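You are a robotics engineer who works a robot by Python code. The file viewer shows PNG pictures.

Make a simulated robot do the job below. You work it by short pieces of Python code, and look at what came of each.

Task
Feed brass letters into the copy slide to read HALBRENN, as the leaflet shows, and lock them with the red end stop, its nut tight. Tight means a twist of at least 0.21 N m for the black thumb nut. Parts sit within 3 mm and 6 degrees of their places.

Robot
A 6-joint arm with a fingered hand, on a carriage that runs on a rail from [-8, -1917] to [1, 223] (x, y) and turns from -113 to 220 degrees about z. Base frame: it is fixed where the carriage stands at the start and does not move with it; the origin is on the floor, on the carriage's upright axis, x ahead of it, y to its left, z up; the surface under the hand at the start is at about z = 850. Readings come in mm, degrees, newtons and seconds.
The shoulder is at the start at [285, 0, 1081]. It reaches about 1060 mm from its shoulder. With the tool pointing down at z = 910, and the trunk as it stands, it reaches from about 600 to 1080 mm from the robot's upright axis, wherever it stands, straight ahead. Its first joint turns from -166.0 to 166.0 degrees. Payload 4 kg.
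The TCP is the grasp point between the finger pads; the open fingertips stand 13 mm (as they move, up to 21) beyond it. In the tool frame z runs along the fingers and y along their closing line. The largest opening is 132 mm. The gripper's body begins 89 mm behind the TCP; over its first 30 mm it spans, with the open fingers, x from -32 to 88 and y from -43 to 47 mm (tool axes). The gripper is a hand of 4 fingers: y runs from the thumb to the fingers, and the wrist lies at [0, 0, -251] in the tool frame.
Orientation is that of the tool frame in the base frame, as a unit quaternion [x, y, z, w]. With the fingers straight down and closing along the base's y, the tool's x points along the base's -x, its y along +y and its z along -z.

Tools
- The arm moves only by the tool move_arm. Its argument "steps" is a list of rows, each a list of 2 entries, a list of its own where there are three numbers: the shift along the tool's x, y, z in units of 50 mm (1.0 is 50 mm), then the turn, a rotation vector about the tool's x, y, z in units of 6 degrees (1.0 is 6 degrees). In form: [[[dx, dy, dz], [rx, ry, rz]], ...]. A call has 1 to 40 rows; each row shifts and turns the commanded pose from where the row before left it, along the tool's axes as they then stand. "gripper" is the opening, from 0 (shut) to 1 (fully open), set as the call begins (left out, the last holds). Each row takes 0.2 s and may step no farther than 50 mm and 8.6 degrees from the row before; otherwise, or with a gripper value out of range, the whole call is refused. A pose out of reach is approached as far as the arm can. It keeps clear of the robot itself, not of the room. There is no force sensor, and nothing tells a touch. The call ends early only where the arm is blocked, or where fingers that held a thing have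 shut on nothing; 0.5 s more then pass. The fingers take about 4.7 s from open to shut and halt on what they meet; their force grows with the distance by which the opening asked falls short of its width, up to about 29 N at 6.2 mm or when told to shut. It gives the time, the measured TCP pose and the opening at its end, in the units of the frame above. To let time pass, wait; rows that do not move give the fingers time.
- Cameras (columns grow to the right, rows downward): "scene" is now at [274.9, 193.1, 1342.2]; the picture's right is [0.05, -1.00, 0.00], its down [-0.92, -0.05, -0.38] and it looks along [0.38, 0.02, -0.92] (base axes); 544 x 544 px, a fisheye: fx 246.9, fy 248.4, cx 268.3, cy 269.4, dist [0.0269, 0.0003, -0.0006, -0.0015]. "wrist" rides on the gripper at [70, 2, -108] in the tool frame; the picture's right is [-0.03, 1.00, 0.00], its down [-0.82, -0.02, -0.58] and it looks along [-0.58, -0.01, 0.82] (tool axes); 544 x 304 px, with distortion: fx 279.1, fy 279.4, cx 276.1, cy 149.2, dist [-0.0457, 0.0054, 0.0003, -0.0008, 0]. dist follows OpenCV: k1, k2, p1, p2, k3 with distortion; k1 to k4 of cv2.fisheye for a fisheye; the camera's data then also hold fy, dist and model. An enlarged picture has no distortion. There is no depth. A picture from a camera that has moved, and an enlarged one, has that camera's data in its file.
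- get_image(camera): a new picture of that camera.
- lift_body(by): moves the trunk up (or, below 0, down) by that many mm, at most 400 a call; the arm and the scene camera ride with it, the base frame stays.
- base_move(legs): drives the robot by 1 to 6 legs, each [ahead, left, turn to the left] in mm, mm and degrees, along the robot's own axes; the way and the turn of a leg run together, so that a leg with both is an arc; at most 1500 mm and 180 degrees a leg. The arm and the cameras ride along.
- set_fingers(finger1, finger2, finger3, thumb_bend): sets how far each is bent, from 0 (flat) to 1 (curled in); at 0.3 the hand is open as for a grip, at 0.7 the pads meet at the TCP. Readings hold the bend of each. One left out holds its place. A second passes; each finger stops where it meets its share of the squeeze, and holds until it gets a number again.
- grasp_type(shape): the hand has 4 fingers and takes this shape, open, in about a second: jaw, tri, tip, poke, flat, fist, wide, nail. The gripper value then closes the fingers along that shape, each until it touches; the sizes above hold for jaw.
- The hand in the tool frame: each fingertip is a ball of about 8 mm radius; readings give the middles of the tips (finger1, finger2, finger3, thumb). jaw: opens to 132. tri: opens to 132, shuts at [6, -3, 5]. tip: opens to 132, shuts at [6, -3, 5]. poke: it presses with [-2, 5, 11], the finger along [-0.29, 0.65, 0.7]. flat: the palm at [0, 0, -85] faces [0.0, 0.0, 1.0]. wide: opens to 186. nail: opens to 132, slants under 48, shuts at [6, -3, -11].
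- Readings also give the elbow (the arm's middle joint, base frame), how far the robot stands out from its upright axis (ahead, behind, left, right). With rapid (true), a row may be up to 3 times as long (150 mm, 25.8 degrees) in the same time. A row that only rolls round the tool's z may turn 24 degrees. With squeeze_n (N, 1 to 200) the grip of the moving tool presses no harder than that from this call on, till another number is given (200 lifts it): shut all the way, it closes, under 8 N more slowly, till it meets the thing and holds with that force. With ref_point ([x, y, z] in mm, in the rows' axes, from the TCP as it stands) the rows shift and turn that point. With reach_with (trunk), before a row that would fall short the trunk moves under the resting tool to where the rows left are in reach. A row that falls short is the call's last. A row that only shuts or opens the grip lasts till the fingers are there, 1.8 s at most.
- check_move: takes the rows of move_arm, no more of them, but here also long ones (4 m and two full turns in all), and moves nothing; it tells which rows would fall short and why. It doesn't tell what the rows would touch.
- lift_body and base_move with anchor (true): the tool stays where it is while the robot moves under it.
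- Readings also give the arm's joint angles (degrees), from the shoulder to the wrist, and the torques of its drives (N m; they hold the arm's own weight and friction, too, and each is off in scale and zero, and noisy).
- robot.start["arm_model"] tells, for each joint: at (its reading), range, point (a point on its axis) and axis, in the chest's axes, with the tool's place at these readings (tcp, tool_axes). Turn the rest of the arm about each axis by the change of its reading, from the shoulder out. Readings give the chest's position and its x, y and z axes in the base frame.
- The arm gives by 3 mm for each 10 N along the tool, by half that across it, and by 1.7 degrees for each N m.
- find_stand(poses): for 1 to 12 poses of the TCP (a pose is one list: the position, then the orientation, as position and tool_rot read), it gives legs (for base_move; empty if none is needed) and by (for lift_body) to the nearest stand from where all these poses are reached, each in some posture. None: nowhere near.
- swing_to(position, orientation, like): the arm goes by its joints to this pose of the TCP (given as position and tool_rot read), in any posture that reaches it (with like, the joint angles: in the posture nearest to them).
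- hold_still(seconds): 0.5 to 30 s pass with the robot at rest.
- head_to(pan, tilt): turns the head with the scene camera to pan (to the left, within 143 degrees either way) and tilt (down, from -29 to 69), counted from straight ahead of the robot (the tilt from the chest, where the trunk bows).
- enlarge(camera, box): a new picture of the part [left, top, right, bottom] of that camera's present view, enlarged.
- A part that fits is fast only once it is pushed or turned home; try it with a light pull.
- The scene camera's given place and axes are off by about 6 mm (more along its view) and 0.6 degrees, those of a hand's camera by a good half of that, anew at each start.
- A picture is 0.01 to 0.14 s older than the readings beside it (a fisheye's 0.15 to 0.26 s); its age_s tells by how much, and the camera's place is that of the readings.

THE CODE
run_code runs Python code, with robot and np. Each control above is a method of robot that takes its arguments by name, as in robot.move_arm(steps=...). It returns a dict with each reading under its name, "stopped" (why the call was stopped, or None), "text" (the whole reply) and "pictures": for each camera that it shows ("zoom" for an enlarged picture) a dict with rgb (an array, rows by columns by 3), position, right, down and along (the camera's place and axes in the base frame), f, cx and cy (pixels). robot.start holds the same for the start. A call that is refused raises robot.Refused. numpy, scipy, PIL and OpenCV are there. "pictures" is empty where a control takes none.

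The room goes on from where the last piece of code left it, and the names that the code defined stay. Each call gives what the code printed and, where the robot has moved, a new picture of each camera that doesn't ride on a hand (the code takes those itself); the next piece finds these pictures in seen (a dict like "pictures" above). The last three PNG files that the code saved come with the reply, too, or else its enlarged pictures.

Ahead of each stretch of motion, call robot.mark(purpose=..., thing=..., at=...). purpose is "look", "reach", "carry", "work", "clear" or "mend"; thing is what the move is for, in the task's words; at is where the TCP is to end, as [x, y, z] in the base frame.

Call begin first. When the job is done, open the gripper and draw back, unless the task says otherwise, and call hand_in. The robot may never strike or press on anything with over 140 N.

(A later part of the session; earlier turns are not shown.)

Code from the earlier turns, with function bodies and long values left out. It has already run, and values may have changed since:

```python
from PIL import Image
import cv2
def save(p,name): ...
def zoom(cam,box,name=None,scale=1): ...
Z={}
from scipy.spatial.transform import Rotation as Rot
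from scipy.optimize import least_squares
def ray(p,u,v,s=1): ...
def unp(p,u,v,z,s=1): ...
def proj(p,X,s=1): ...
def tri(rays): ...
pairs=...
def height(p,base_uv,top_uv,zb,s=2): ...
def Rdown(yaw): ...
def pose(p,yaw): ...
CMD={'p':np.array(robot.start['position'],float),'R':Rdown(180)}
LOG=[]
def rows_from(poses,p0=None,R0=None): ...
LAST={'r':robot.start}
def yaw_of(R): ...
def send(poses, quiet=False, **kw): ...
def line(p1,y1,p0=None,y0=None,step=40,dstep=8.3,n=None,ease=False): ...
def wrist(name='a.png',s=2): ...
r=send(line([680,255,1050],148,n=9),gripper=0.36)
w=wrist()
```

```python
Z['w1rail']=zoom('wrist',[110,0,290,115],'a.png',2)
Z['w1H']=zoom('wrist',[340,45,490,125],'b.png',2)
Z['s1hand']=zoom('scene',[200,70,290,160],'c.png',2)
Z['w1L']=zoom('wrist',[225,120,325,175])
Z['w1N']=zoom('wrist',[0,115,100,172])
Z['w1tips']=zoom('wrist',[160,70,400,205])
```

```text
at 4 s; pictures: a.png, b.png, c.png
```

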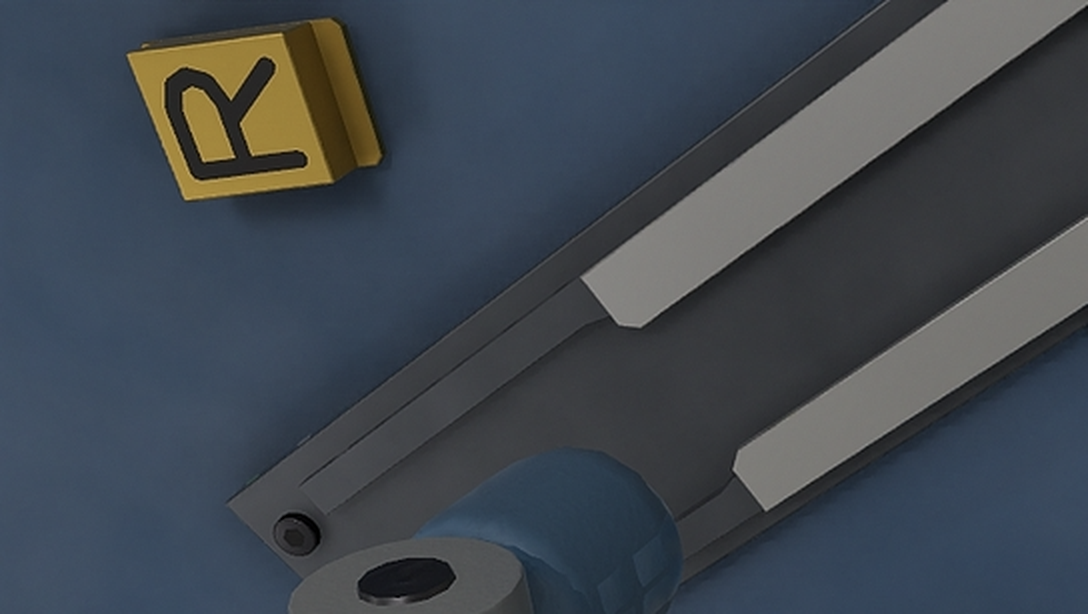

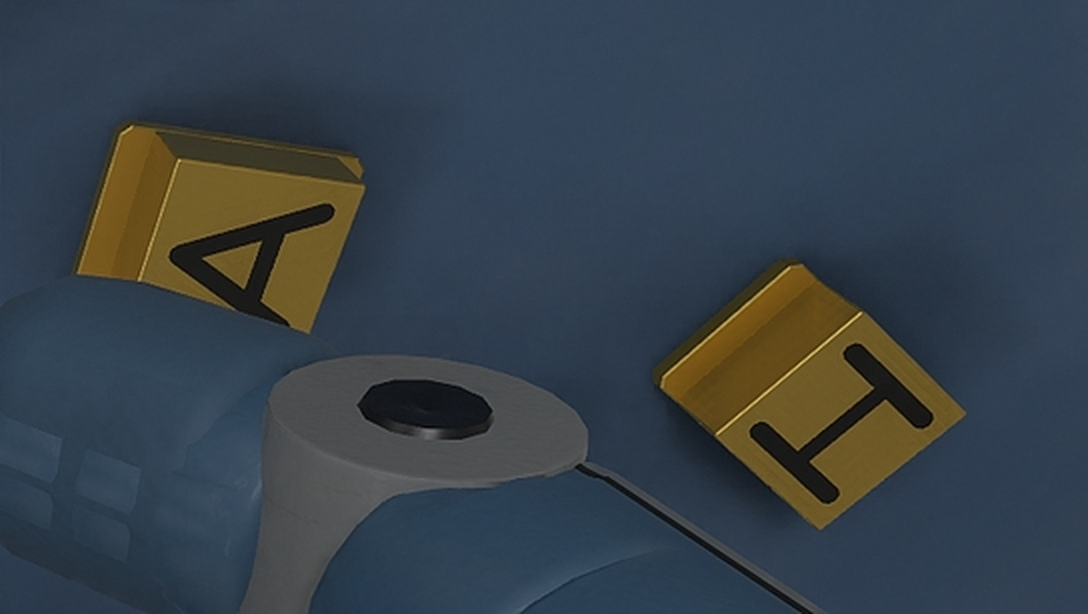

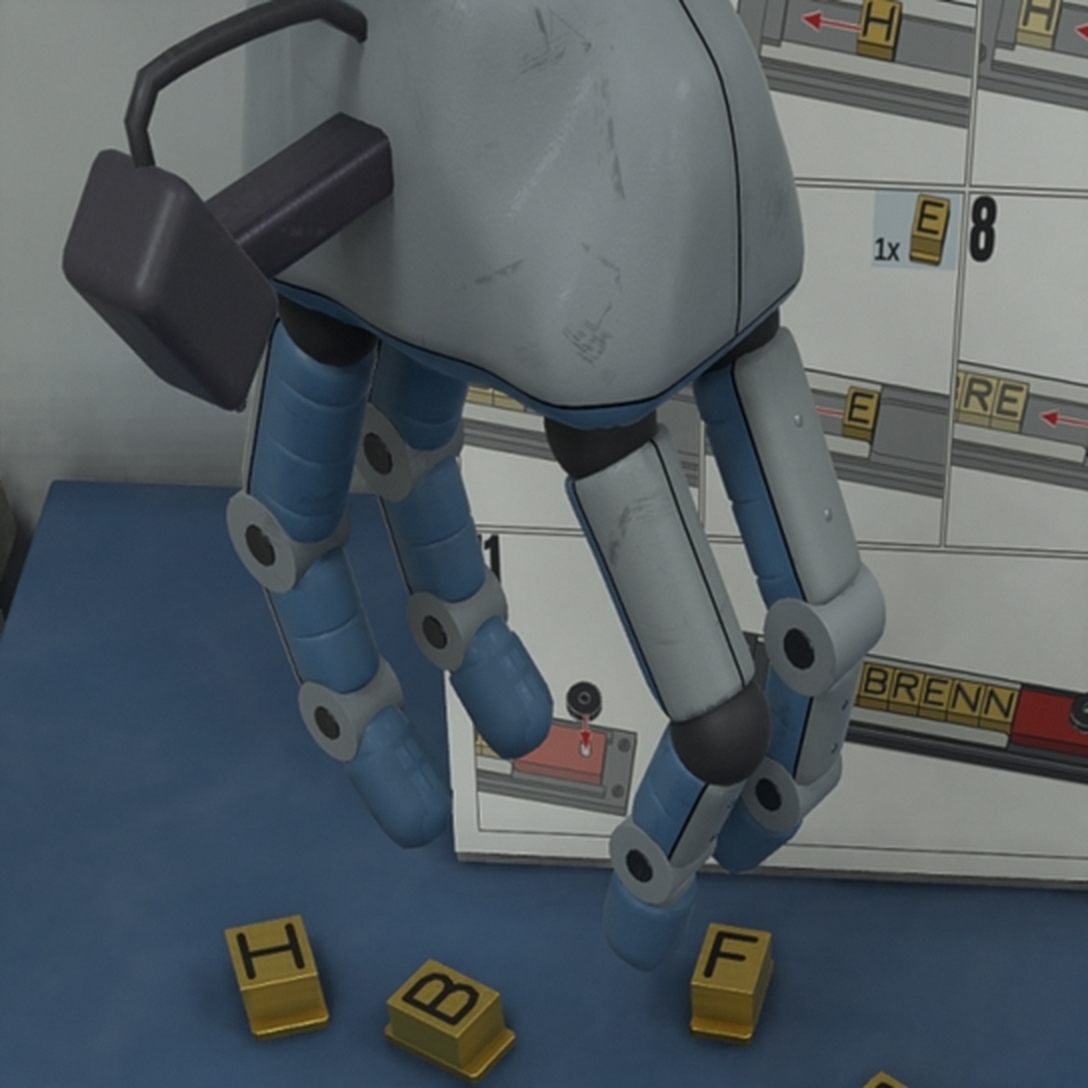

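```python
def show(p,name,s=2):
    im=Image.fromarray(p['rgb']); im.resize((im.width*s,im.height*s),Image.LANCZOS).save(name)
show(Z['w1L'],'a.png');show(Z['w1N'],'b.png');show(Z['w1tips'],'c.png')
```

```text
at 4 s; pictures: a.png, b.png, c.png
```

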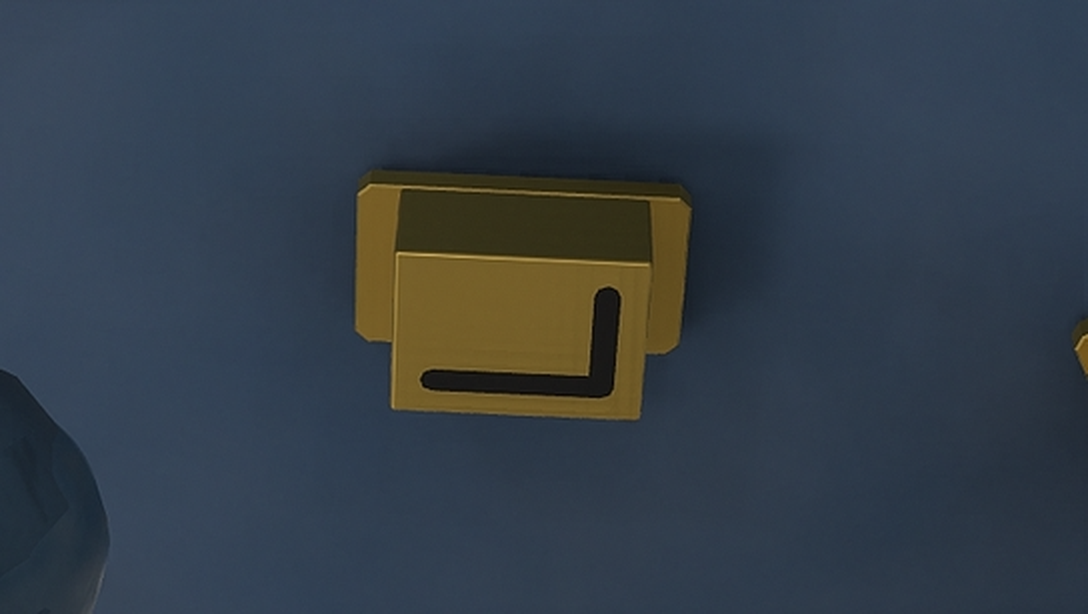

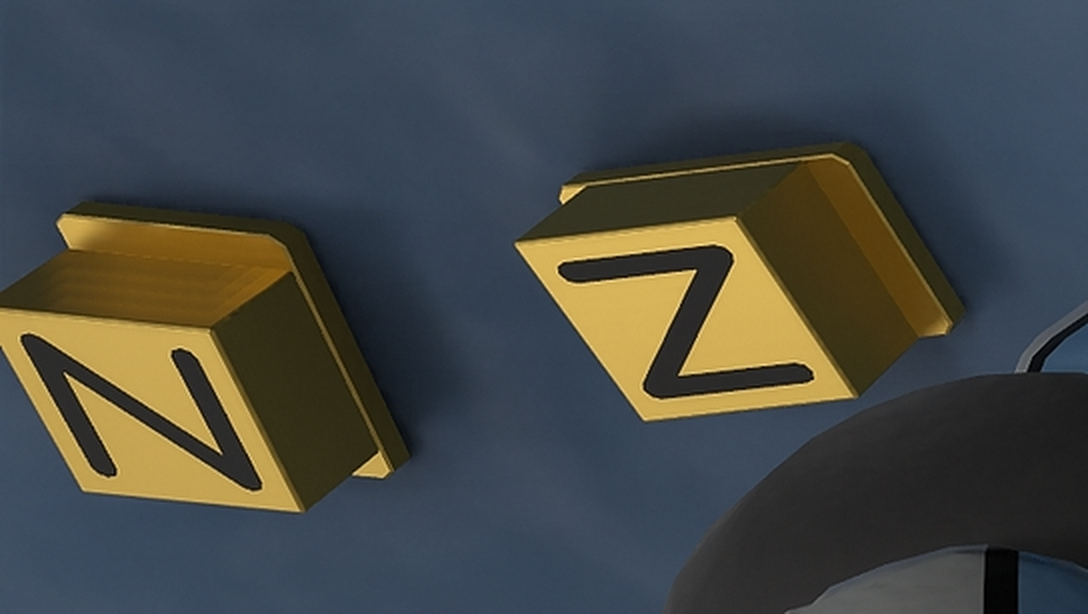

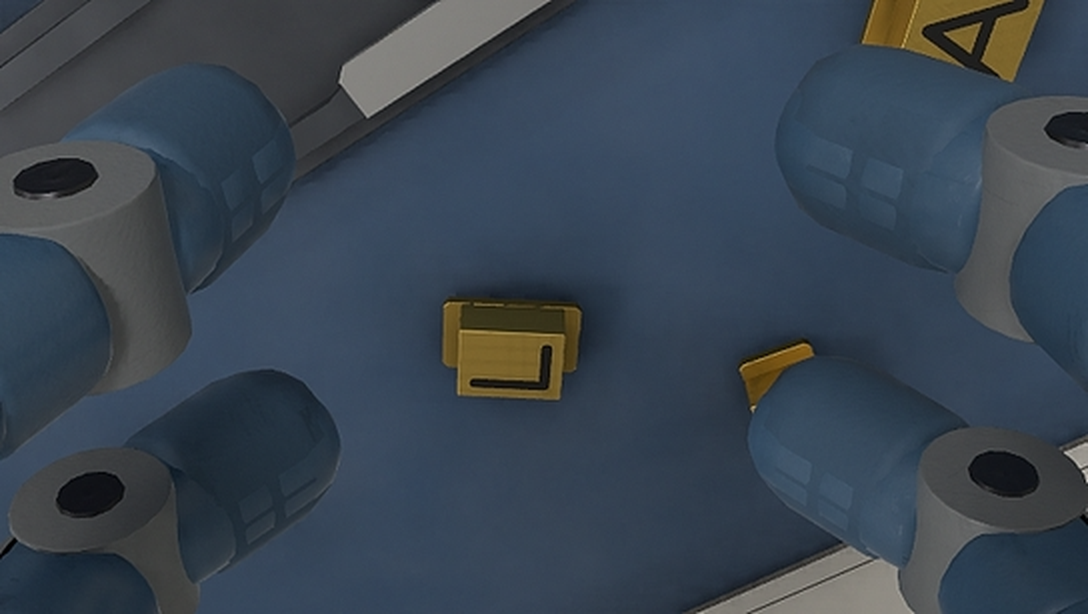

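```python
OBS=[]
for k,(a,u,v,b,u2,v2) in pairs.items():
    OBS+= [(k,a,u,v),(k,b,u2,v2)]
OBS+=[('rail_n','w1rail',581,279),('rail_f','w1rail',766,511),
('rn1','wR',755,268),('rn2','wR',778,285),('rn1','w1rail',617,326),('rn2','w1rail',640,327),('rn1','slideR',206,563),('rn2','slideR',184,545),
('rf1','wR',738,470),('rf2','wR',762,454),('rf1','w1rail',733,469),('rf2','w1rail',738,451),('rf1','slideR',216,358),('rf2','slideR',193,374),
('pl_nr_top','w1rail',227,505),('A_n','w1H',177,158),('A_l','w1H',365,185),
('L_n','wL',103,241),('L_l','wL',204,298),('L_f','wL',142,361),('L_r','wL',40,303),
('L_n','w1L',397,252),('L_l','w1L',651,263),('L_f','w1L',640,419),('L_r','w1L',391,408),
('N1a','w1N',858,398),('N1b','w1N',644,421),('N1c','w1N',514,243),('N1d','w1N',736,217),
('N2a','w1N',304,512),('N2b','w1N',82,491),('N2d','w1N',212,329),
('H_fl','slideL',421,198),('H_fr','slideL',527,177),('H_nr','slideL',552,259),('H_nl','slideL',443,282),
('H_fl','w1H',966,413),('H_fr','w1H',820,529),('H_nr','w1H',718,434),('H_nl','w1H',862,312)]
def is_scene(p): return p['rgb'].shape[0]==544 and abs(p['position'][2]-1342)<10 and p['position'][0]<300
def corr(p,c,n=None):
    A=np.stack([p['right'],p['down'],p['along']],1)
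    U,_,V=np.linalg.svd(A);A=U@V
    pos=p['position']+A@c[:3]; A=A@Rot.from_rotvec(np.radians(c[3:6])).as_matrix()
    if n is not None:
        pos=pos+n[:3]; A=Rot.from_rotvec(np.radians(n[3:6])).as_matrix()@A
    q=dict(p);q.update(position=pos,right=A[:,0],down=A[:,1],along=A[:,2])
    if len(c)>6:
        q['f']=p['f']*(1+c[6]/100)
    return q
CAL={}
def bundle(OBS,verbose=True,sn=0.4,sr=0.06):
    names=sorted({o[0] for o in OBS}); 
    key=lambda z: tuple(np.round(Z[z]['position'],1))
    views=sorted({key(o[1]) for o in OBS if not is_scene(Z[o[1]])})
    X0=np.array([tri([ray(Z[o[1]],o[2],o[3],2) for o in OBS if o[0]==n])[0] for n in names])
    tops=[i for i,n in enumerate(names) if n[0] in 'ABHLNREFM']
    rails=[i for i,n in enumerate(names) if n[0]=='r' and not n.startswith('red')]
    zs=sorted({o[1] for o in OBS})
    idx={z:[names.index(o[0]) for o in OBS if o[1]==z] for z in zs}
    uv={z:np.array([o[2:4] for o in OBS if o[1]==z],float) for z in zs}
    nv=len(views)
    def res(x):
        cw,cs=x[:7],x[7:14];N=x[14:14+6*nv].reshape(-1,6);X=x[14+6*nv:].reshape(-1,3)
        out=[]
        for z in zs:
            q=corr(Z[z],cs) if is_scene(Z[z]) else corr(Z[z],cw,N[views.index(key(z))])
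            out.append(((proj(q,X[idx[z]],2)-uv[z])/1.3).ravel())
        out+=[cw/[2,2,3,.3,.3,.3,.3],cs/[4,4,7,.5,.5,.5,.5],(N/[sn,sn,sn,sr,sr,sr]).ravel(),(X[tops,2]-X[tops,2].mean())/0.1,(X[rails,2]-X[rails,2].mean())/0.1]
        return np.concatenate(out)
    s=least_squares(res,np.r_[np.zeros(14+6*nv),X0.ravel()],loss='soft_l1',f_scale=2)
    x=s.x; C=np.linalg.inv(s.jac.T@s.jac); sd=np.sqrt(np.diag(C))
    CAL.update(cw=x[:7],cs=x[7:14],N=dict(zip(views,x[14:14+6*nv].reshape(-1,6))),X=dict(zip(names,x[14+6*nv:].reshape(-1,3))))
    print('rms',np.sqrt(np.mean(s.fun**2)),'max',np.abs(s.fun).max());print('cw',x[:7],sd[:7]);print('cs',x[7:14],sd[7:14])
    for v in views: print(np.array(v),CAL['N'][v])
    if verbose:
        for n,e in zip(names,sd[14+6*nv:].reshape(-1,3)): print(n,CAL['X'][n],e)
bundle(OBS)
```

```text
rms 0.48490120024315003 max 1.945208747763445
cw [-0.24 -0.33 -0.27  0.21 -0.18  0.09 -0.06] [1.49 1.72 2.57 0.14 0.12 0.19 0.27]
cs [ 2.58 -3.22  2.67 -0.05  0.37 -0.4   0.09] [2.09 2.51 3.79 0.18 0.14 0.2  0.47]
[ 455.4  123.7 1274.7] [ 0.03  0.04  0.18 -0.05 -0.03  0.01]
[ 620.3  294.2 1160.6] [-0.07 -0.02 -0.18  0.06  0.01 -0.02]
A_f [788.61 323.48 870.35] [1.69 1.97 2.72]
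A_l [766.92 342.28 870.34] [1.69 2.03 2.72]
A_n [747.67 320.13 870.37] [1.64 1.92 2.72]
A_r [768.3  301.53 870.35] [1.63 1.86 2.72]
B_f [847.9  338.06 870.34] [1.82 2.08 2.72]
B_l [826.61 350.21 870.35] [1.8  2.11 2.72]
B_n [811.88 324.47 870.36] [1.73 1.99 2.72]
B_r [832.66 312.27 870.35] [1.73 1.96 2.72]
H_fl [857.1  410.47 870.35] [2.   2.42 2.72]
H_fr [866.08 385.66 870.35] [1.97 2.31 2.72]
H_nl [829.63 400.4  870.35] [1.91 2.35 2.72]
H_nr [838.69 375.84 870.35] [1.87 2.24 2.72]
L_f [805.71 181.66 870.35] [1.48 1.45 2.72]
L_l [787.45 194.86 870.35] [1.47 1.47 2.72]
L_n [770.1  171.29 870.36] [1.44 1.4  2.72]
L_r [787.92 157.73 870.34] [1.44 1.38 2.72]
N1a [649.71 -38.17 870.35] [1.59 1.23 2.72]
N1b [636.64 -64.56 870.36] [1.64 1.27 2.72]
N1c [612.08 -52.52 870.37] [1.67 1.27 2.72]
N1d [625.   -26.15 870.35] [1.61 1.23 2.72]
N2a [ 620.36 -116.2   870.35] [1.74 1.38 2.73]
N2b [ 602.31 -136.98  870.37] [1.81 1.44 2.73]
N2c [ 580.27 -117.76  870.35] [1.81 1.43 2.72]
N2d [598.14 -97.06 870.3 ] [1.75 1.36 2.72]
pl_fr_top [711.91  86.5  860.93] [1.75 1.24 3.05]
pl_nr_bot [640.35  86.7  852.57] [1.65 1.26 2.9 ]
pl_nr_top [640.21  86.93 862.15] [1.54 1.25 2.7 ]
rail_f [705.51 188.65 869.93] [1.48 1.44 2.65]
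rail_n [645.96 188.6  869.93] [1.55 1.45 2.65]
rf1 [693.97 188.53 869.93] [1.49 1.44 2.65]
rf2 [691.04 191.97 869.92] [1.5  1.45 2.65]
rn1 [657.1  188.54 869.95] [1.53 1.45 2.65]
rn2 [660.01 192.08 869.96] [1.53 1.46 2.65]
studbase [675.49 126.33 863.11] [1.64 1.3  2.89]
studtop [675.81 126.36 890.01] [1.59 1.29 2.81]
at 4 s; pictures: none, as the robot has not moved
```

```python
def toolpose(r): return np.array(r['position'],float),Rot.from_quat(r['tool_rot']).as_matrix()
for rr,z in [(robot.start,'wR'),(LOG[0][2],'w1L')]:
    p,R=toolpose(rr); print(R.T@(Z[z]['position']-p),np.round(R.T@Z[z]['right'],4).tolist(),np.round(R.T@Z[z]['along'],4).tolist())
def ball_outline(q,C,rad,s=2,n=90):
    d=C-q['position'];L=np.linalg.norm(d);d=d/L
    a=np.cross(d,q['down']);a/=np.linalg.norm(a);b=np.cross(d,a)
    c=C-d*rad*rad/L; rr=rad*np.sqrt(1-(rad/L)**2)
    t=np.linspace(0,2*np.pi,n)
    return proj(q,c+rr*(np.outer(np.cos(t),a)+np.outer(np.sin(t),b)),s)
def big(p,s=2,gain=1):
    im=cv2.resize(p['rgb'],None,fx=s,fy=s,interpolation=cv2.INTER_CUBIC)
    return np.clip(im.astype(float)*gain,0,255).astype(np.uint8)
def poly(im,pts,col=(255,0,0),closed=True):
    cv2.polylines(im,[np.round(np.array(pts)*16).astype(np.int32)],closed,col,1,cv2.LINE_AA,4)
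p,R=toolpose(LOG[0][2])
q=corr(Z['w1tips'],CAL['cw']); im=big(q,2,1.6)
for t in [[18,31.6,5],[-18,31.6,5],[-18,-31.6,5],[18,-31.6,5]]:
    poly(im,ball_outline(q,p+R@np.array(t),8))
Image.fromarray(im).save('a.png')
q=corr(Z['s1hand'],CAL['cs']); im=big(q,2,1.6)
for t in [[18,31.6,5],[-18,31.6,5],[-18,-31.6,5],[18,-31.6,5]]:
    poly(im,ball_outline(q,p+R@np.array(t),8))
Image.fromarray(im).save('b.png')
p,R=toolpose(robot.start)
q=corr(Z['wL'],CAL['cw']); im=big(q,2,1.6);poly(im,ball_outline(q,p+R@np.array([18,74.1,5]),8))
q=corr(Z['wN'],CAL['cw']); im2=big(q,2,1.6);poly(im2,ball_outline(q,p+R@np.array([18,-74.1,5]),8))
Image.fromarray(np.vstack([im,im2])).save('c.png')
```

```text
[  71.1    0.6 -109.1] [-0.0252, 0.9997, -0.0005] [-0.5779, -0.0142, 0.8161]
[  70.91    0.21 -109.34] [-0.0253, 0.9997, 0.0005] [-0.5773, -0.015, 0.8163]
at 4 s; pictures: a.png, b.png, c.png
```

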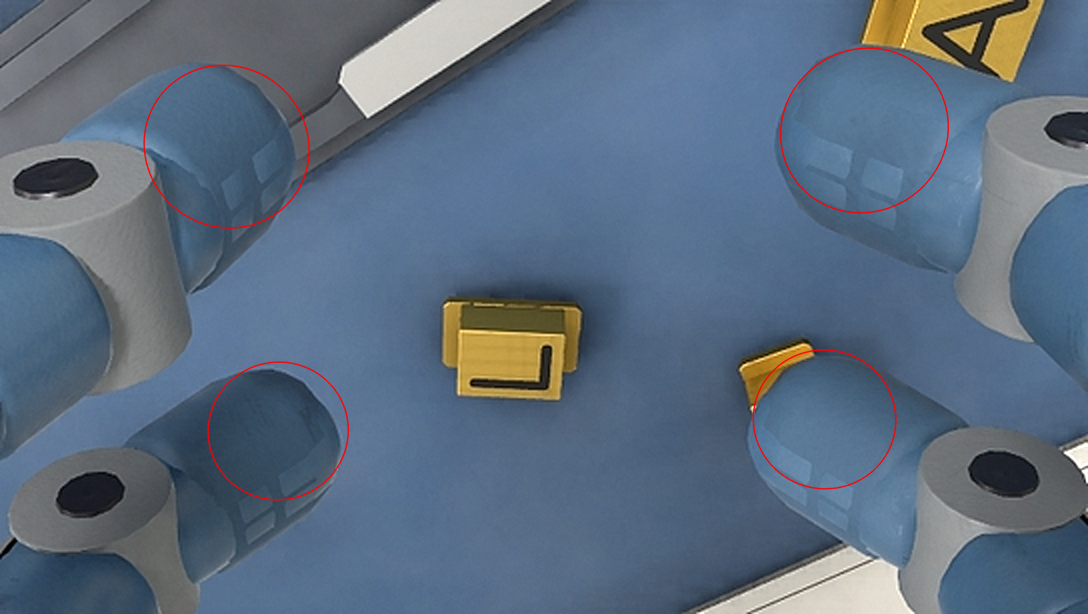

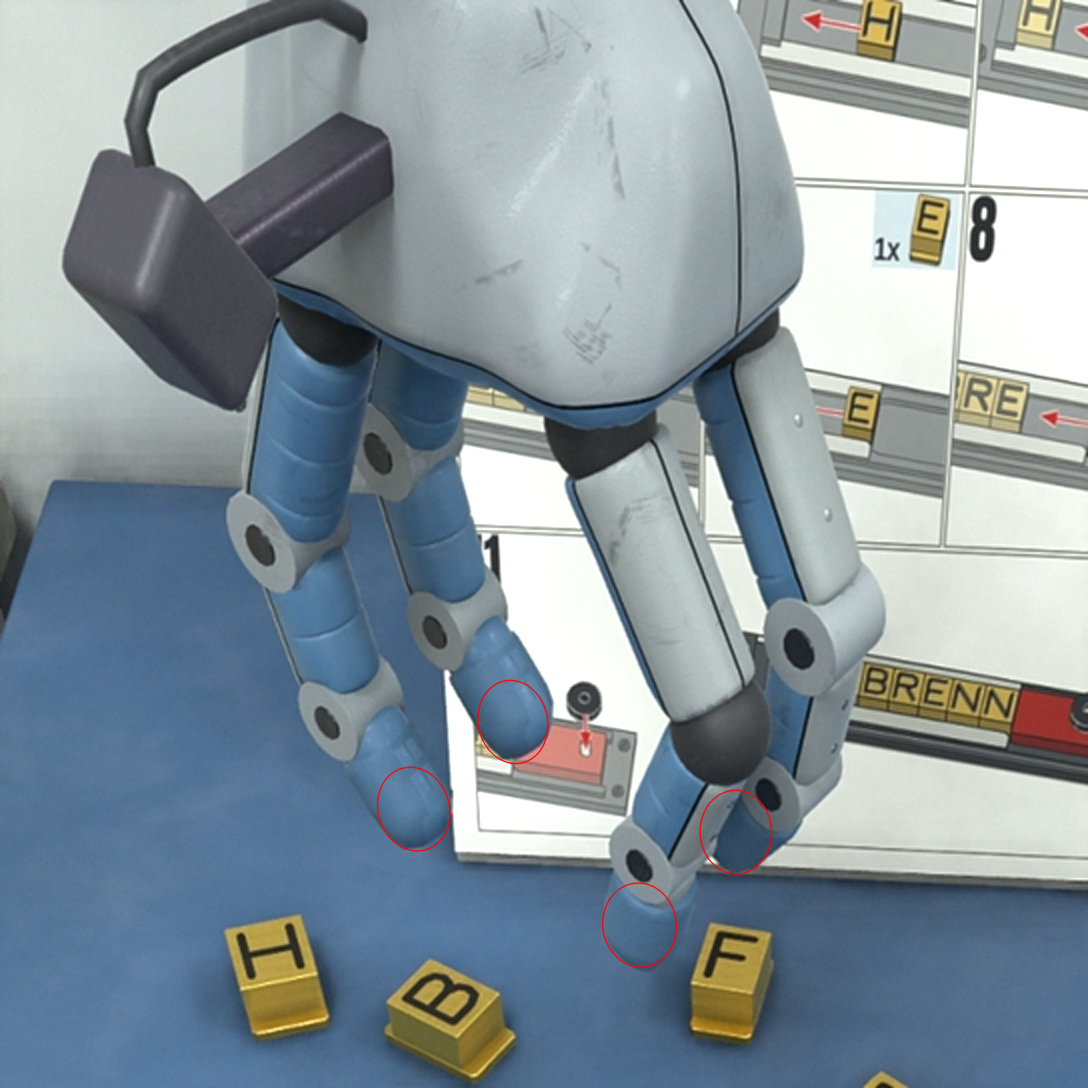

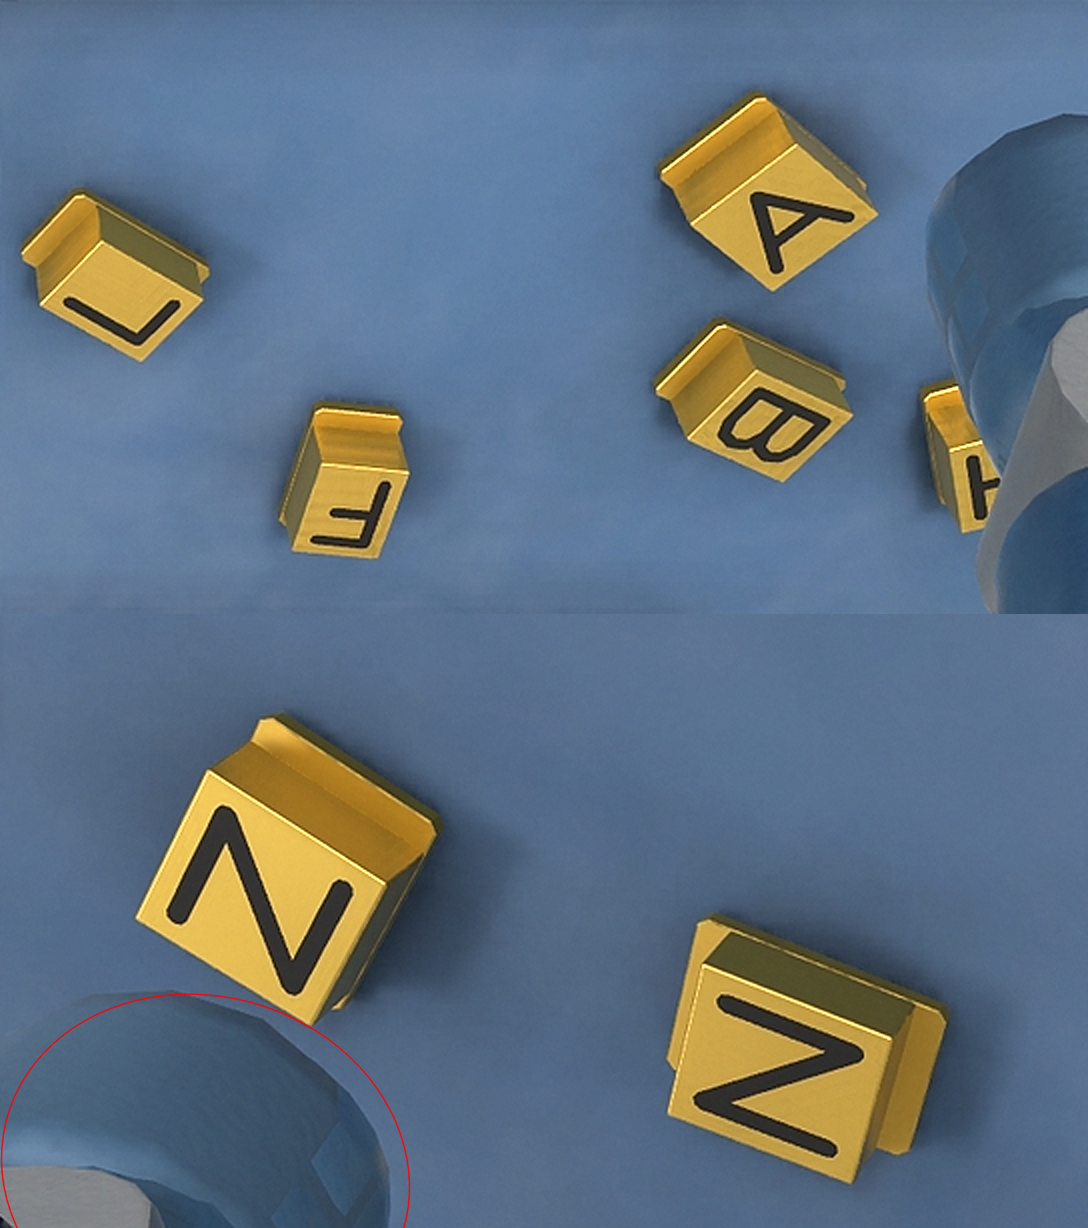

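```python
SIL=[('w1tips',LOG[0][2],[18.1,-31.7,5],'r',297),('w1tips',LOG[0][2],[18.1,-31.7,5],'t',64),('w1tips',LOG[0][2],[18.1,31.7,5],'l',776),('w1tips',LOG[0][2],[18.1,31.7,5],'t',44),
('w1tips',LOG[0][2],[-18.1,-31.7,5],'r',341),('w1tips',LOG[0][2],[-18.1,-31.7,5],'t',370),('w1tips',LOG[0][2],[-18.1,31.7,5],'l',748),('w1tips',LOG[0][2],[-18.1,31.7,5],'t',356),
('wN',robot.start,[18.1,-74.1,5],'r',390),('wN',robot.start,[18.1,-74.1,5],'t',376),('wL',robot.start,[-18.1,74.1,5],'l',926),('wL',robot.start,[-18.1,74.1,5],'t',113)]
def silres(cw,rad=7.9):
    out=[]
    for z,rr,t,side,val in SIL:
        p,R=toolpose(rr);q=corr(Z[z],cw);C=p+R@np.array(t);o=ball_outline(q,C,rad,n=720)
        m={'r':o[:,0].max(),'l':o[:,0].min(),'t':o[:,1].min()}[side]
        out.append((m-val)/(2*q['f']/((C-q['position'])@q['along'])))
    return np.array(out)
s=least_squares(lambda x:silres(np.r_[x[:3],CAL['cw'][3:]],x[3]),[0,0,0,8]);print(s.x,s.fun)
import inspect
CWP=s.x[:3].copy()
def bundle(OBS,verbose=True,sn=0.3,sr=0.05):
    names=sorted({o[0] for o in OBS}); 
    key=lambda z: tuple(np.round(Z[z]['position'],1))
    views=sorted({key(o[1]) for o in OBS if not is_scene(Z[o[1]])})
    X0=np.array([tri([ray(Z[o[1]],o[2],o[3],2) for o in OBS if o[0]==n])[0] for n in names])
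    tops=[i for i,n in enumerate(names) if n[0] in 'ABHLNREFM']
    rails=[i for i,n in enumerate(names) if n[0]=='r' and not n.startswith('red')]
    zs=sorted({o[1] for o in OBS})
    idx={z:[names.index(o[0]) for o in OBS if o[1]==z] for z in zs}
    uv={z:np.array([o[2:4] for o in OBS if o[1]==z],float) for z in zs}
    nv=len(views); cache={}
    def res(x):
        cw,cs=x[:7],x[7:14];N=x[14:14+6*nv].reshape(-1,6);X=x[14+6*nv:].reshape(-1,3)
        out=[]
        for z in zs:
            q=corr(Z[z],cs) if is_scene(Z[z]) else corr(Z[z],cw,N[views.index(key(z))])
            out.append(((proj(q,X[idx[z]],2)-uv[z])/1.3).ravel())
        k=cw.tobytes()
        if k not in cache: cache[k]=silres(cw,7.75)/0.6
        out+=[cache[k],cw/[2,2,3,.3,.3,.3,.3],cs/[4,4,7,.5,.5,.5,.5],(N/[sn,sn,sn,sr,sr,sr]).ravel(),(X[tops,2]-X[tops,2].mean())/0.1,(X[rails,2]-X[rails,2].mean())/0.1]
        return np.concatenate(out)
    s=least_squares(res,np.r_[np.zeros(14+6*nv),X0.ravel()],loss='soft_l1',f_scale=2)
    x=s.x; C=np.linalg.inv(s.jac.T@s.jac); sd=np.sqrt(np.diag(C))
    CAL.update(cw=x[:7],cs=x[7:14],N=dict(zip(views,x[14:14+6*nv].reshape(-1,6))),X=dict(zip(names,x[14+6*nv:].reshape(-1,3))))
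    print('rms',np.sqrt(np.mean(s.fun**2)),'max',np.abs(s.fun).max());print('cw',x[:7],sd[:7]);print('cs',x[7:14],sd[7:14])
    for v in views: print(np.array(v),CAL['N'][v])
    if verbose:
        for n,e in zip(names,sd[14+6*nv:].reshape(-1,3)): print(n,CAL['X'][n],e)
bundle(OBS)
```

```text
[ 0.36 -1.26  1.92  8.34] [ 0.38  0.03  0.01  0.28  0.12 -0.3   0.09 -0.09 -0.49  0.15 -0.13 -0.08]
rms 0.49594715947465723 max 1.9547605855361254
cw [ 0.4  -0.45  0.34  0.21 -0.22  0.13 -0.05] [0.35 0.4  0.8  0.13 0.08 0.15 0.26]
cs [ 1.89 -3.41  3.28 -0.05  0.39 -0.35  0.11] [1.27 1.71 2.91 0.17 0.12 0.15 0.46]
[ 455.4  123.7 1274.7] [ 0.08 -0.01  0.15 -0.05 -0.04  0.01]
[ 620.3  294.2 1160.6] [-0.1   0.02 -0.16  0.07  0.01 -0.02]
A_f [789.07 323.75 869.82] [0.97 0.77 1.11]
A_l [767.41 342.56 869.82] [0.9  0.77 1.11]
A_n [748.15 320.44 869.85] [0.84 0.7  1.11]
A_r [768.75 301.82 869.82] [0.91 0.71 1.11]
B_f [848.36 338.28 869.82] [1.14 0.87 1.11]
B_l [827.09 350.43 869.83] [1.1  0.87 1.11]
B_n [812.35 324.72 869.83] [1.04 0.8  1.11]
B_r [833.11 312.5  869.83] [1.06 0.8  1.11]
H_fl [857.63 410.66 869.83] [1.28 1.07 1.11]
H_fr [866.58 385.84 869.83] [1.27 1.   1.11]
H_nl [830.16 400.61 869.82] [1.17 1.   1.11]
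H_nr [839.18 376.05 869.83] [1.16 0.94 1.11]
L_f [806.04 181.94 869.83] [0.88 0.59 1.11]
L_l [787.8  195.15 869.83] [0.83 0.56 1.11]
L_n [770.44 171.6  869.83] [0.79 0.53 1.11]
L_r [788.23 158.03 869.82] [0.84 0.57 1.11]
N1a [649.88 -37.72 869.83] [0.97 0.78 1.11]
N1b [636.79 -64.09 869.84] [1.02 0.85 1.11]
N1c [612.25 -52.03 869.85] [1.   0.81 1.11]
N1d [625.18 -25.69 869.82] [0.94 0.75 1.11]
N2a [ 620.47 -115.71  869.82] [1.14 1.   1.12]
N2b [ 602.4  -136.47  869.85] [1.18 1.06 1.12]
N2c [ 580.38 -117.24  869.83] [1.14 1.01 1.11]
N2d [598.26 -96.56 869.78] [1.1  0.94 1.11]
pl_fr_top [712.18  86.87 860.4 ] [1.27 0.58 1.7 ]
pl_nr_bot [640.63  87.13 852.05] [0.99 0.55 1.49]
pl_nr_top [640.5   87.37 861.62] [0.79 0.53 1.1 ]
rail_f [705.88 189.01 869.4 ] [0.72 0.47 1.01]
rail_n [646.34 189.01 869.4 ] [0.67 0.45 1.01]
rf1 [694.34 188.9  869.39] [0.71 0.47 1.01]
rf2 [691.42 192.35 869.38] [0.7  0.47 1.01]
rn1 [657.48 188.94 869.41] [0.67 0.46 1.01]
rn2 [660.39 192.49 869.43] [0.67 0.47 1.01]
studbase [675.8  126.73 862.59] [1.03 0.48 1.49]
studtop [676.11 126.76 889.49] [0.99 0.47 1.42]
at 4 s; pictures: none, as the robot has not moved
```

```python
def cam(p):
    if isinstance(p,str): p=Z[p]
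    if is_scene(p): return corr(p,CAL['cs'])
    return corr(p,CAL['cw'],CAL['N'].get(tuple(np.round(p['position'],1))))
def below(p,T,uv):
    zs=np.arange(T[2]-40,T[2]+40,0.02); P=np.c_[np.full_like(zs,T[0]),np.full_like(zs,T[1]),zs]
    e=np.linalg.norm(proj(cam(p),P,2)-uv,axis=1); i=e.argmin(); return round(zs[i],2),round(e[i],1)
X=CAL['X']
print('flange top',below('w1L',X['L_n'],(402,189)),below('w1L',X['L_l'],(649,200)),below('w1N',X['N2d'],(290,270)),below('w1N',X['N1d'],(802,161)))
zf=854.6
P=[unp(cam('w1L'),*uv,zf,2) for uv in [(357,194),(370,184),(681,197),(692,208),(680,345),(667,355),(355,331),(366,341)]]
print(np.array(P),'flange len',np.linalg.norm(P[0]-P[3]),np.linalg.norm(P[1]-P[2]))
print('table',below('w1L',P[1],(371,170)),below('w1L',P[2],(681,184)))
print('wall top from rail',below('slideR',X['rail_n'],(200,637)),below('slideR',X['rf2'],(192,386)),below('wR',X['rf2'],(760,446)))
def ortho(p,z,x0,x1,y0,y1,k=6,gain=1.5):
    q=cam(p); xs=x1-np.arange(int((x1-x0)*k))/k; ys=y1-np.arange(int((y1-y0)*k))/k
    G=np.stack(np.broadcast_arrays(xs[:,None],ys[None,:],float(z)),-1)
    uv=proj(q,G.reshape(-1,3)).reshape(G.shape[0],G.shape[1],2).astype(np.float32)
    im=cv2.remap(q['rgb'],uv[...,0],uv[...,1],cv2.INTER_CUBIC)
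    return np.clip(im*gain,0,255).astype(np.uint8)
for z,pts in [('wR',[(231,206),(232,253),(243,492),(244,535),(700,484),(738,474),(712,241)]),('slideR',[(777,670),(772,380),(258,358)])]:
    print(z,[unp(cam(z),*uv,866.3,2)[:2] for uv in pts])
W=unp(cam('wR'),243,492,866.3,2);print('floor',below('wR',W,(243,480)))
print('left end', [unp(cam('slideL'),*uv,869.4,2)[:2] for uv in [(295,681),(246,899),(349,735),(1087,769),(322,849),(1087,885),(1087,940),(1087,719)]])
Z['s1slideL']=zoom('scene',[175,175,225,215],'b.png',2)
a=ortho('wR',866.3,630,720,80,230,7,2.2);b=ortho('slideR',866.3,630,720,80,230,7,2.2)
Image.fromarray(np.vstack([a,b])).save('a.png')
```

```text
flange top (np.float64(856.35), np.float64(0.4)) (np.float64(856.47), np.float64(0.6)) (np.float64(856.44), np.float64(2.4)) (np.float64(856.5), np.float64(0.8))
[[768.88 165.96 854.6 ]
 [768.59 168.08 854.6 ]
 [790.63 198.03 854.6 ]
 [792.68 198.29 854.6 ]
 [808.92 186.32 854.6 ]
 [809.32 184.17 854.6 ]
 [785.   154.03 854.6 ]
 [786.98 154.28 854.6 ]] flange len 40.143730510844286 37.17994200453118
table (np.float64(851.48), np.float64(0.4)) (np.float64(851.7), np.float64(0.7))
wall top from rail (np.float64(867.02), np.float64(1.5)) (np.float64(866.76), np.float64(0.5)) (np.float64(866.58), np.float64(0.4))
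wR [array([646.08, 107.05]), array([654.16, 106.86]), array([697.99, 106.83]), array([706.41, 106.65]), array([698.56, 182.95]), array([696.81, 189.15]), array([654.2 , 182.52])]
slideR [array([646.11, 106.94]), array([698.13, 107.01]), array([697.59, 182.78])]
floor (np.float64(862.38), np.float64(0.4))
left end [array([706.36, 413.96]), array([646.34, 413.48]), array([691.94, 399.31]), array([692.42, 235.95]), array([660.54, 399.64]), array([660.93, 233.72]), array([646.44, 232.7 ]), array([706.41, 236.93])]
at 4 s; pictures: b.png, a.png
```

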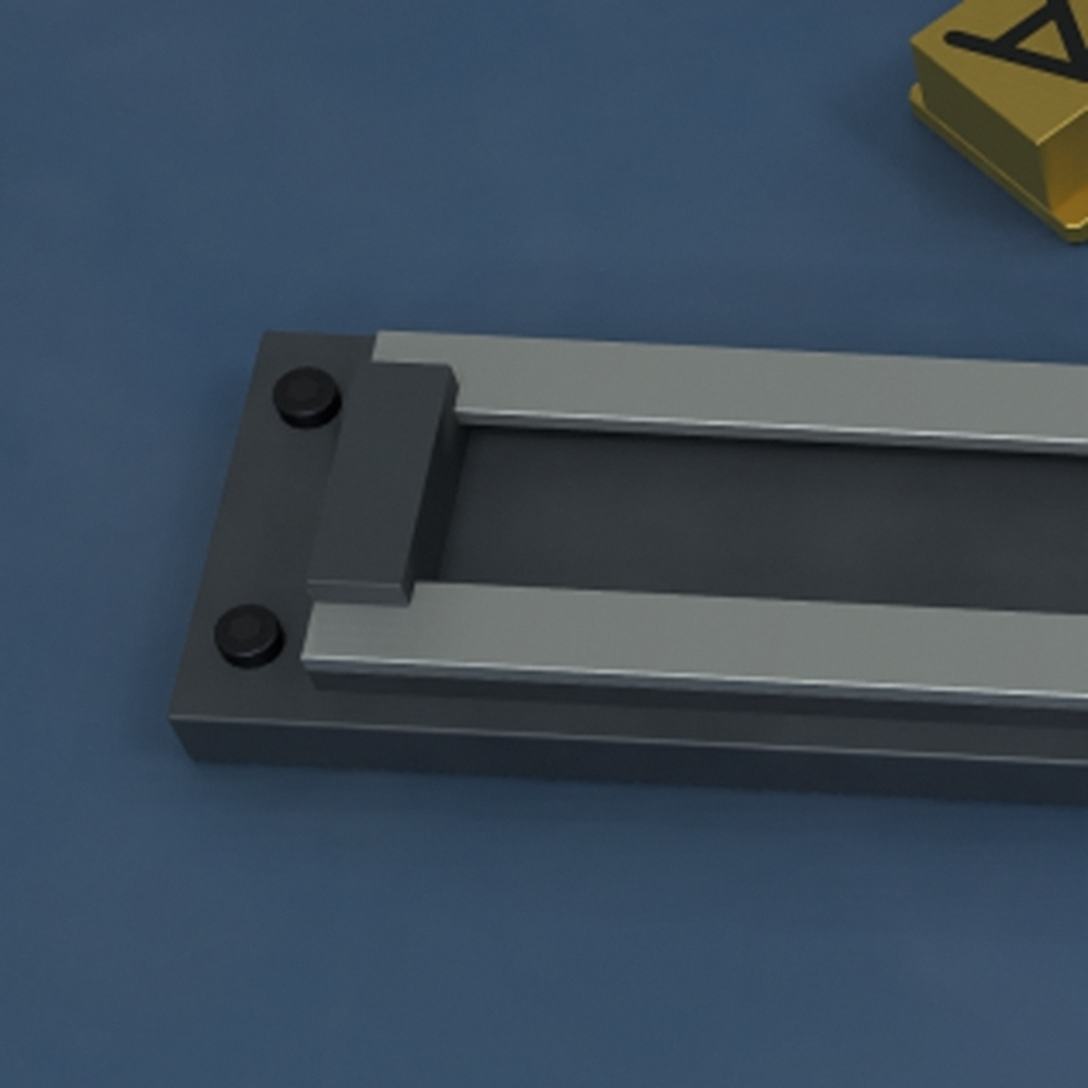

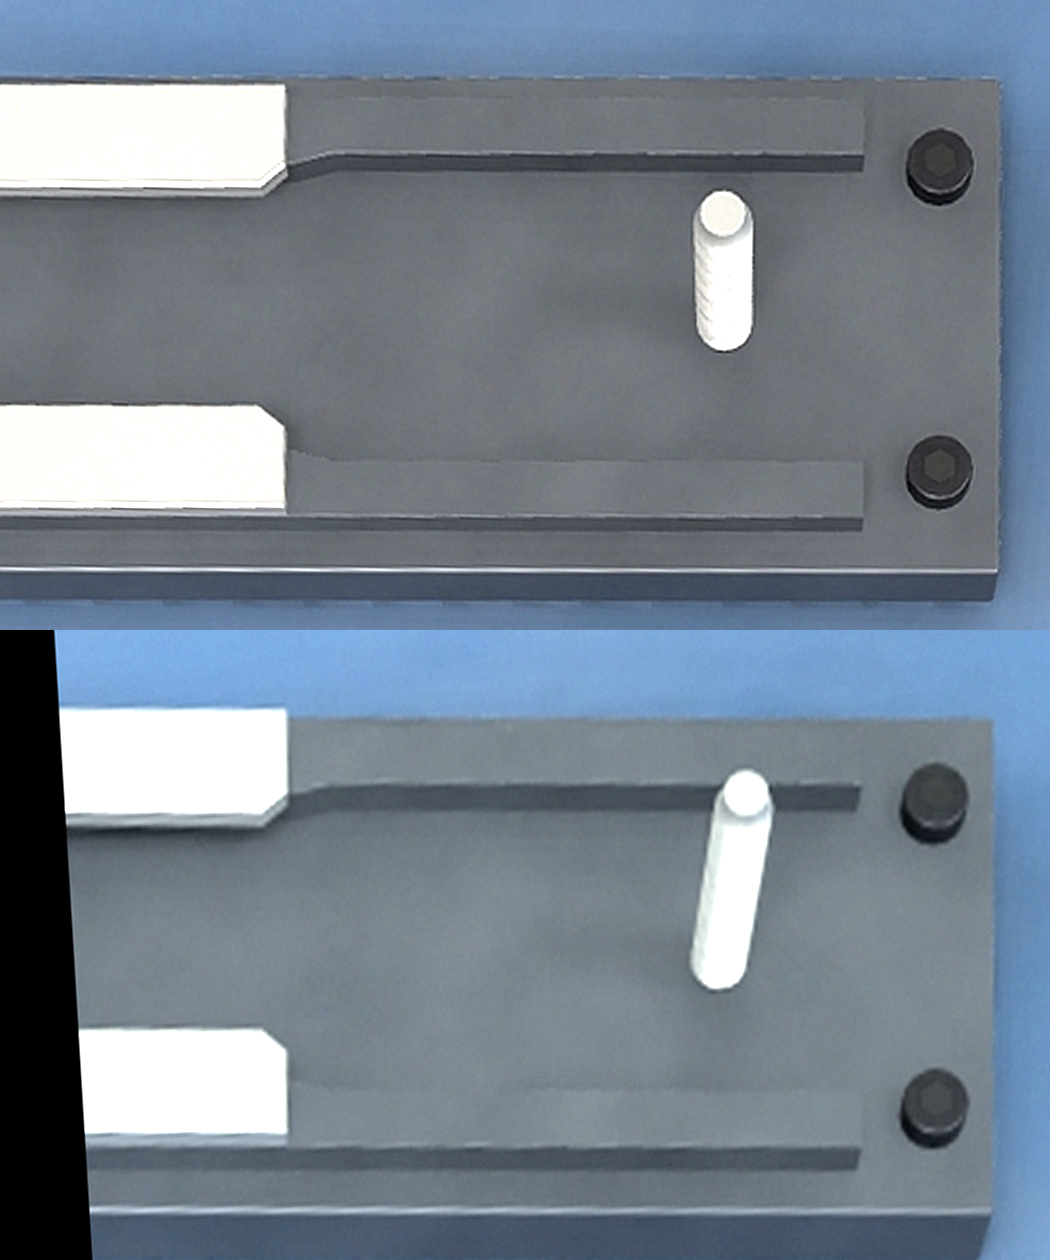

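```python
PP=np.array([18.1,0,5.])
ZT=853.3; LH=16.5; ZF=862.7; XS=676.1
CMD['tilt']=0.
def Rt(yaw,tilt): return Rdown(yaw)@Rot.from_rotvec([0,-np.radians(tilt),0]).as_matrix()
def pinch_cmd(pp=None): return CMD['p']+CMD['R']@(PP if pp is None else pp)
from math import comb
def path(ctrl,yaw,tilt,step=42,dstep=8.2,pp=None,start=None,turn=(0,1),nmin=1):
    """Bezier path of the pinch point through control points; yaw, tilt change on the way"""
    pp=PP if pp is None else np.array(pp,float)
    p0,y0,t0=(pinch_cmd(pp),CMD['yaw'],CMD['tilt']) if start is None else start
    C=np.array([p0]+[np.array(c,float) for c in ctrl]);m=len(C)-1
    t=np.linspace(0,1,601)
    P=sum(comb(m,i)*np.outer(t**i*(1-t)**(m-i),C[i]) for i in range(m+1))
    w=np.clip((t-turn[0])/(turn[1]-turn[0]),0,1)
    Y=y0+(yaw-y0)*w;T=t0+(tilt-t0)*w
    d=np.maximum(np.linalg.norm(np.diff(P,axis=0),axis=1)/step,np.hypot(np.diff(Y),np.diff(T))/dstep)+1e-9
    s=np.r_[0,np.cumsum(d)];n=max(nmin,int(np.ceil(s[-1]-1e-4)))
    out=[]
    for k in range(1,n+1):
        f=lambda a:np.interp(s[-1]*k/n,s,a)
        R=Rt(f(Y),f(T));out.append((np.array([f(P[:,i]) for i in range(3)])-R@pp,float(f(Y)),R,float(f(T))))
    return out
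def endof(poses,pp=None): 
    a=poses[-1];return (a[0]+a[2]@(PP if pp is None else np.array(pp,float)),a[1],a[3])
def go(poses,**kw):
    r=send(poses,**kw);CMD['tilt']=poses[-1][3];return r
def zoom_at(camname,Xw,half,name=None):
    p=robot.get_image(camera=camname)['pictures'][camname]
    q=cam(p);d=np.array(Xw,float)-q['position'];c=np.array([d@q['right'],d@q['down'],d@q['along']])
    K=np.array([[p['f'],0,p['cx']],[0,p['fy'],p['cy']],[0,0,1]])
    if camname=='scene':
        uv=cv2.fisheye.projectPoints(c.reshape(1,1,3),np.zeros(3),np.zeros(3),K,np.array(p['dist'],float))[0].ravel();W,H=544,544;h=max(half*p['f']/np.linalg.norm(c),20);hv=h
    else:
        uv=cv2.projectPoints(c.reshape(1,1,3),np.zeros(3),np.zeros(3),K,np.array(p['dist'],float))[0].ravel();W,H=544,304;h=min(max(half*p['f']/c[2],30),271);hv=h*304/544
    u=np.clip(uv[0],h,W-h);v=np.clip(uv[1],hv,H-hv)
    return zoom(camname,[int(round(u-h)),int(round(v-hv)),int(round(u+h)),int(round(v+hv))],name,2)
Hc=np.mean([X[k] for k in X if k[0]=='H'],0);print(Hc)
tgt=np.array([Hc[0],Hc[1],897])
ps=path([tgt+[0,0,60],tgt],199.9,8)
print(len(ps),robot.check_move(steps=rows_from([(a[0],a[2]) for a in ps]))['text'])
robot.mark(purpose='reach',thing='brass letter H',at=[865,399,872])
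r=go(ps,gripper=41/132);print(r['fingertips'],r['joint angles'],r['chest position'])
wrist('a.png');Z['w2H']=zoom_at('wrist',Hc,55,'b.png');Z['s2H']=zoom_at('scene',Hc+[0,-20,15],75,'c.png')
```

```text
[848.39 393.29 869.83]
8 every row is in reach
fingertips at the last pose, as now bent (base frame): [[838.0, 423.0, 899.0], [872.0, 435.0, 904.0], [893.0, 377.0, 904.0], [859.0, 364.0, 899.0]]
t 5.7 cmd [864.59 399.15 904.47] 199.9 err [-0.99  0.55  3.43] rot [-0.05  0.18  0.2 ] open 41.2 stopped None
[[18.0, 28.4, 4.2], [-17.5, 26.9, 5.4], [-17.8, -27.6, 5.4], [17.2, -28.2, 5.2]] [-35.4, 47.2, 0.0, 77.8, -2.8, 47.5, -72.9] [284.3, -0.1, 1082.3]
at 6 s; pictures: scene, a.png, b.png, c.png
```

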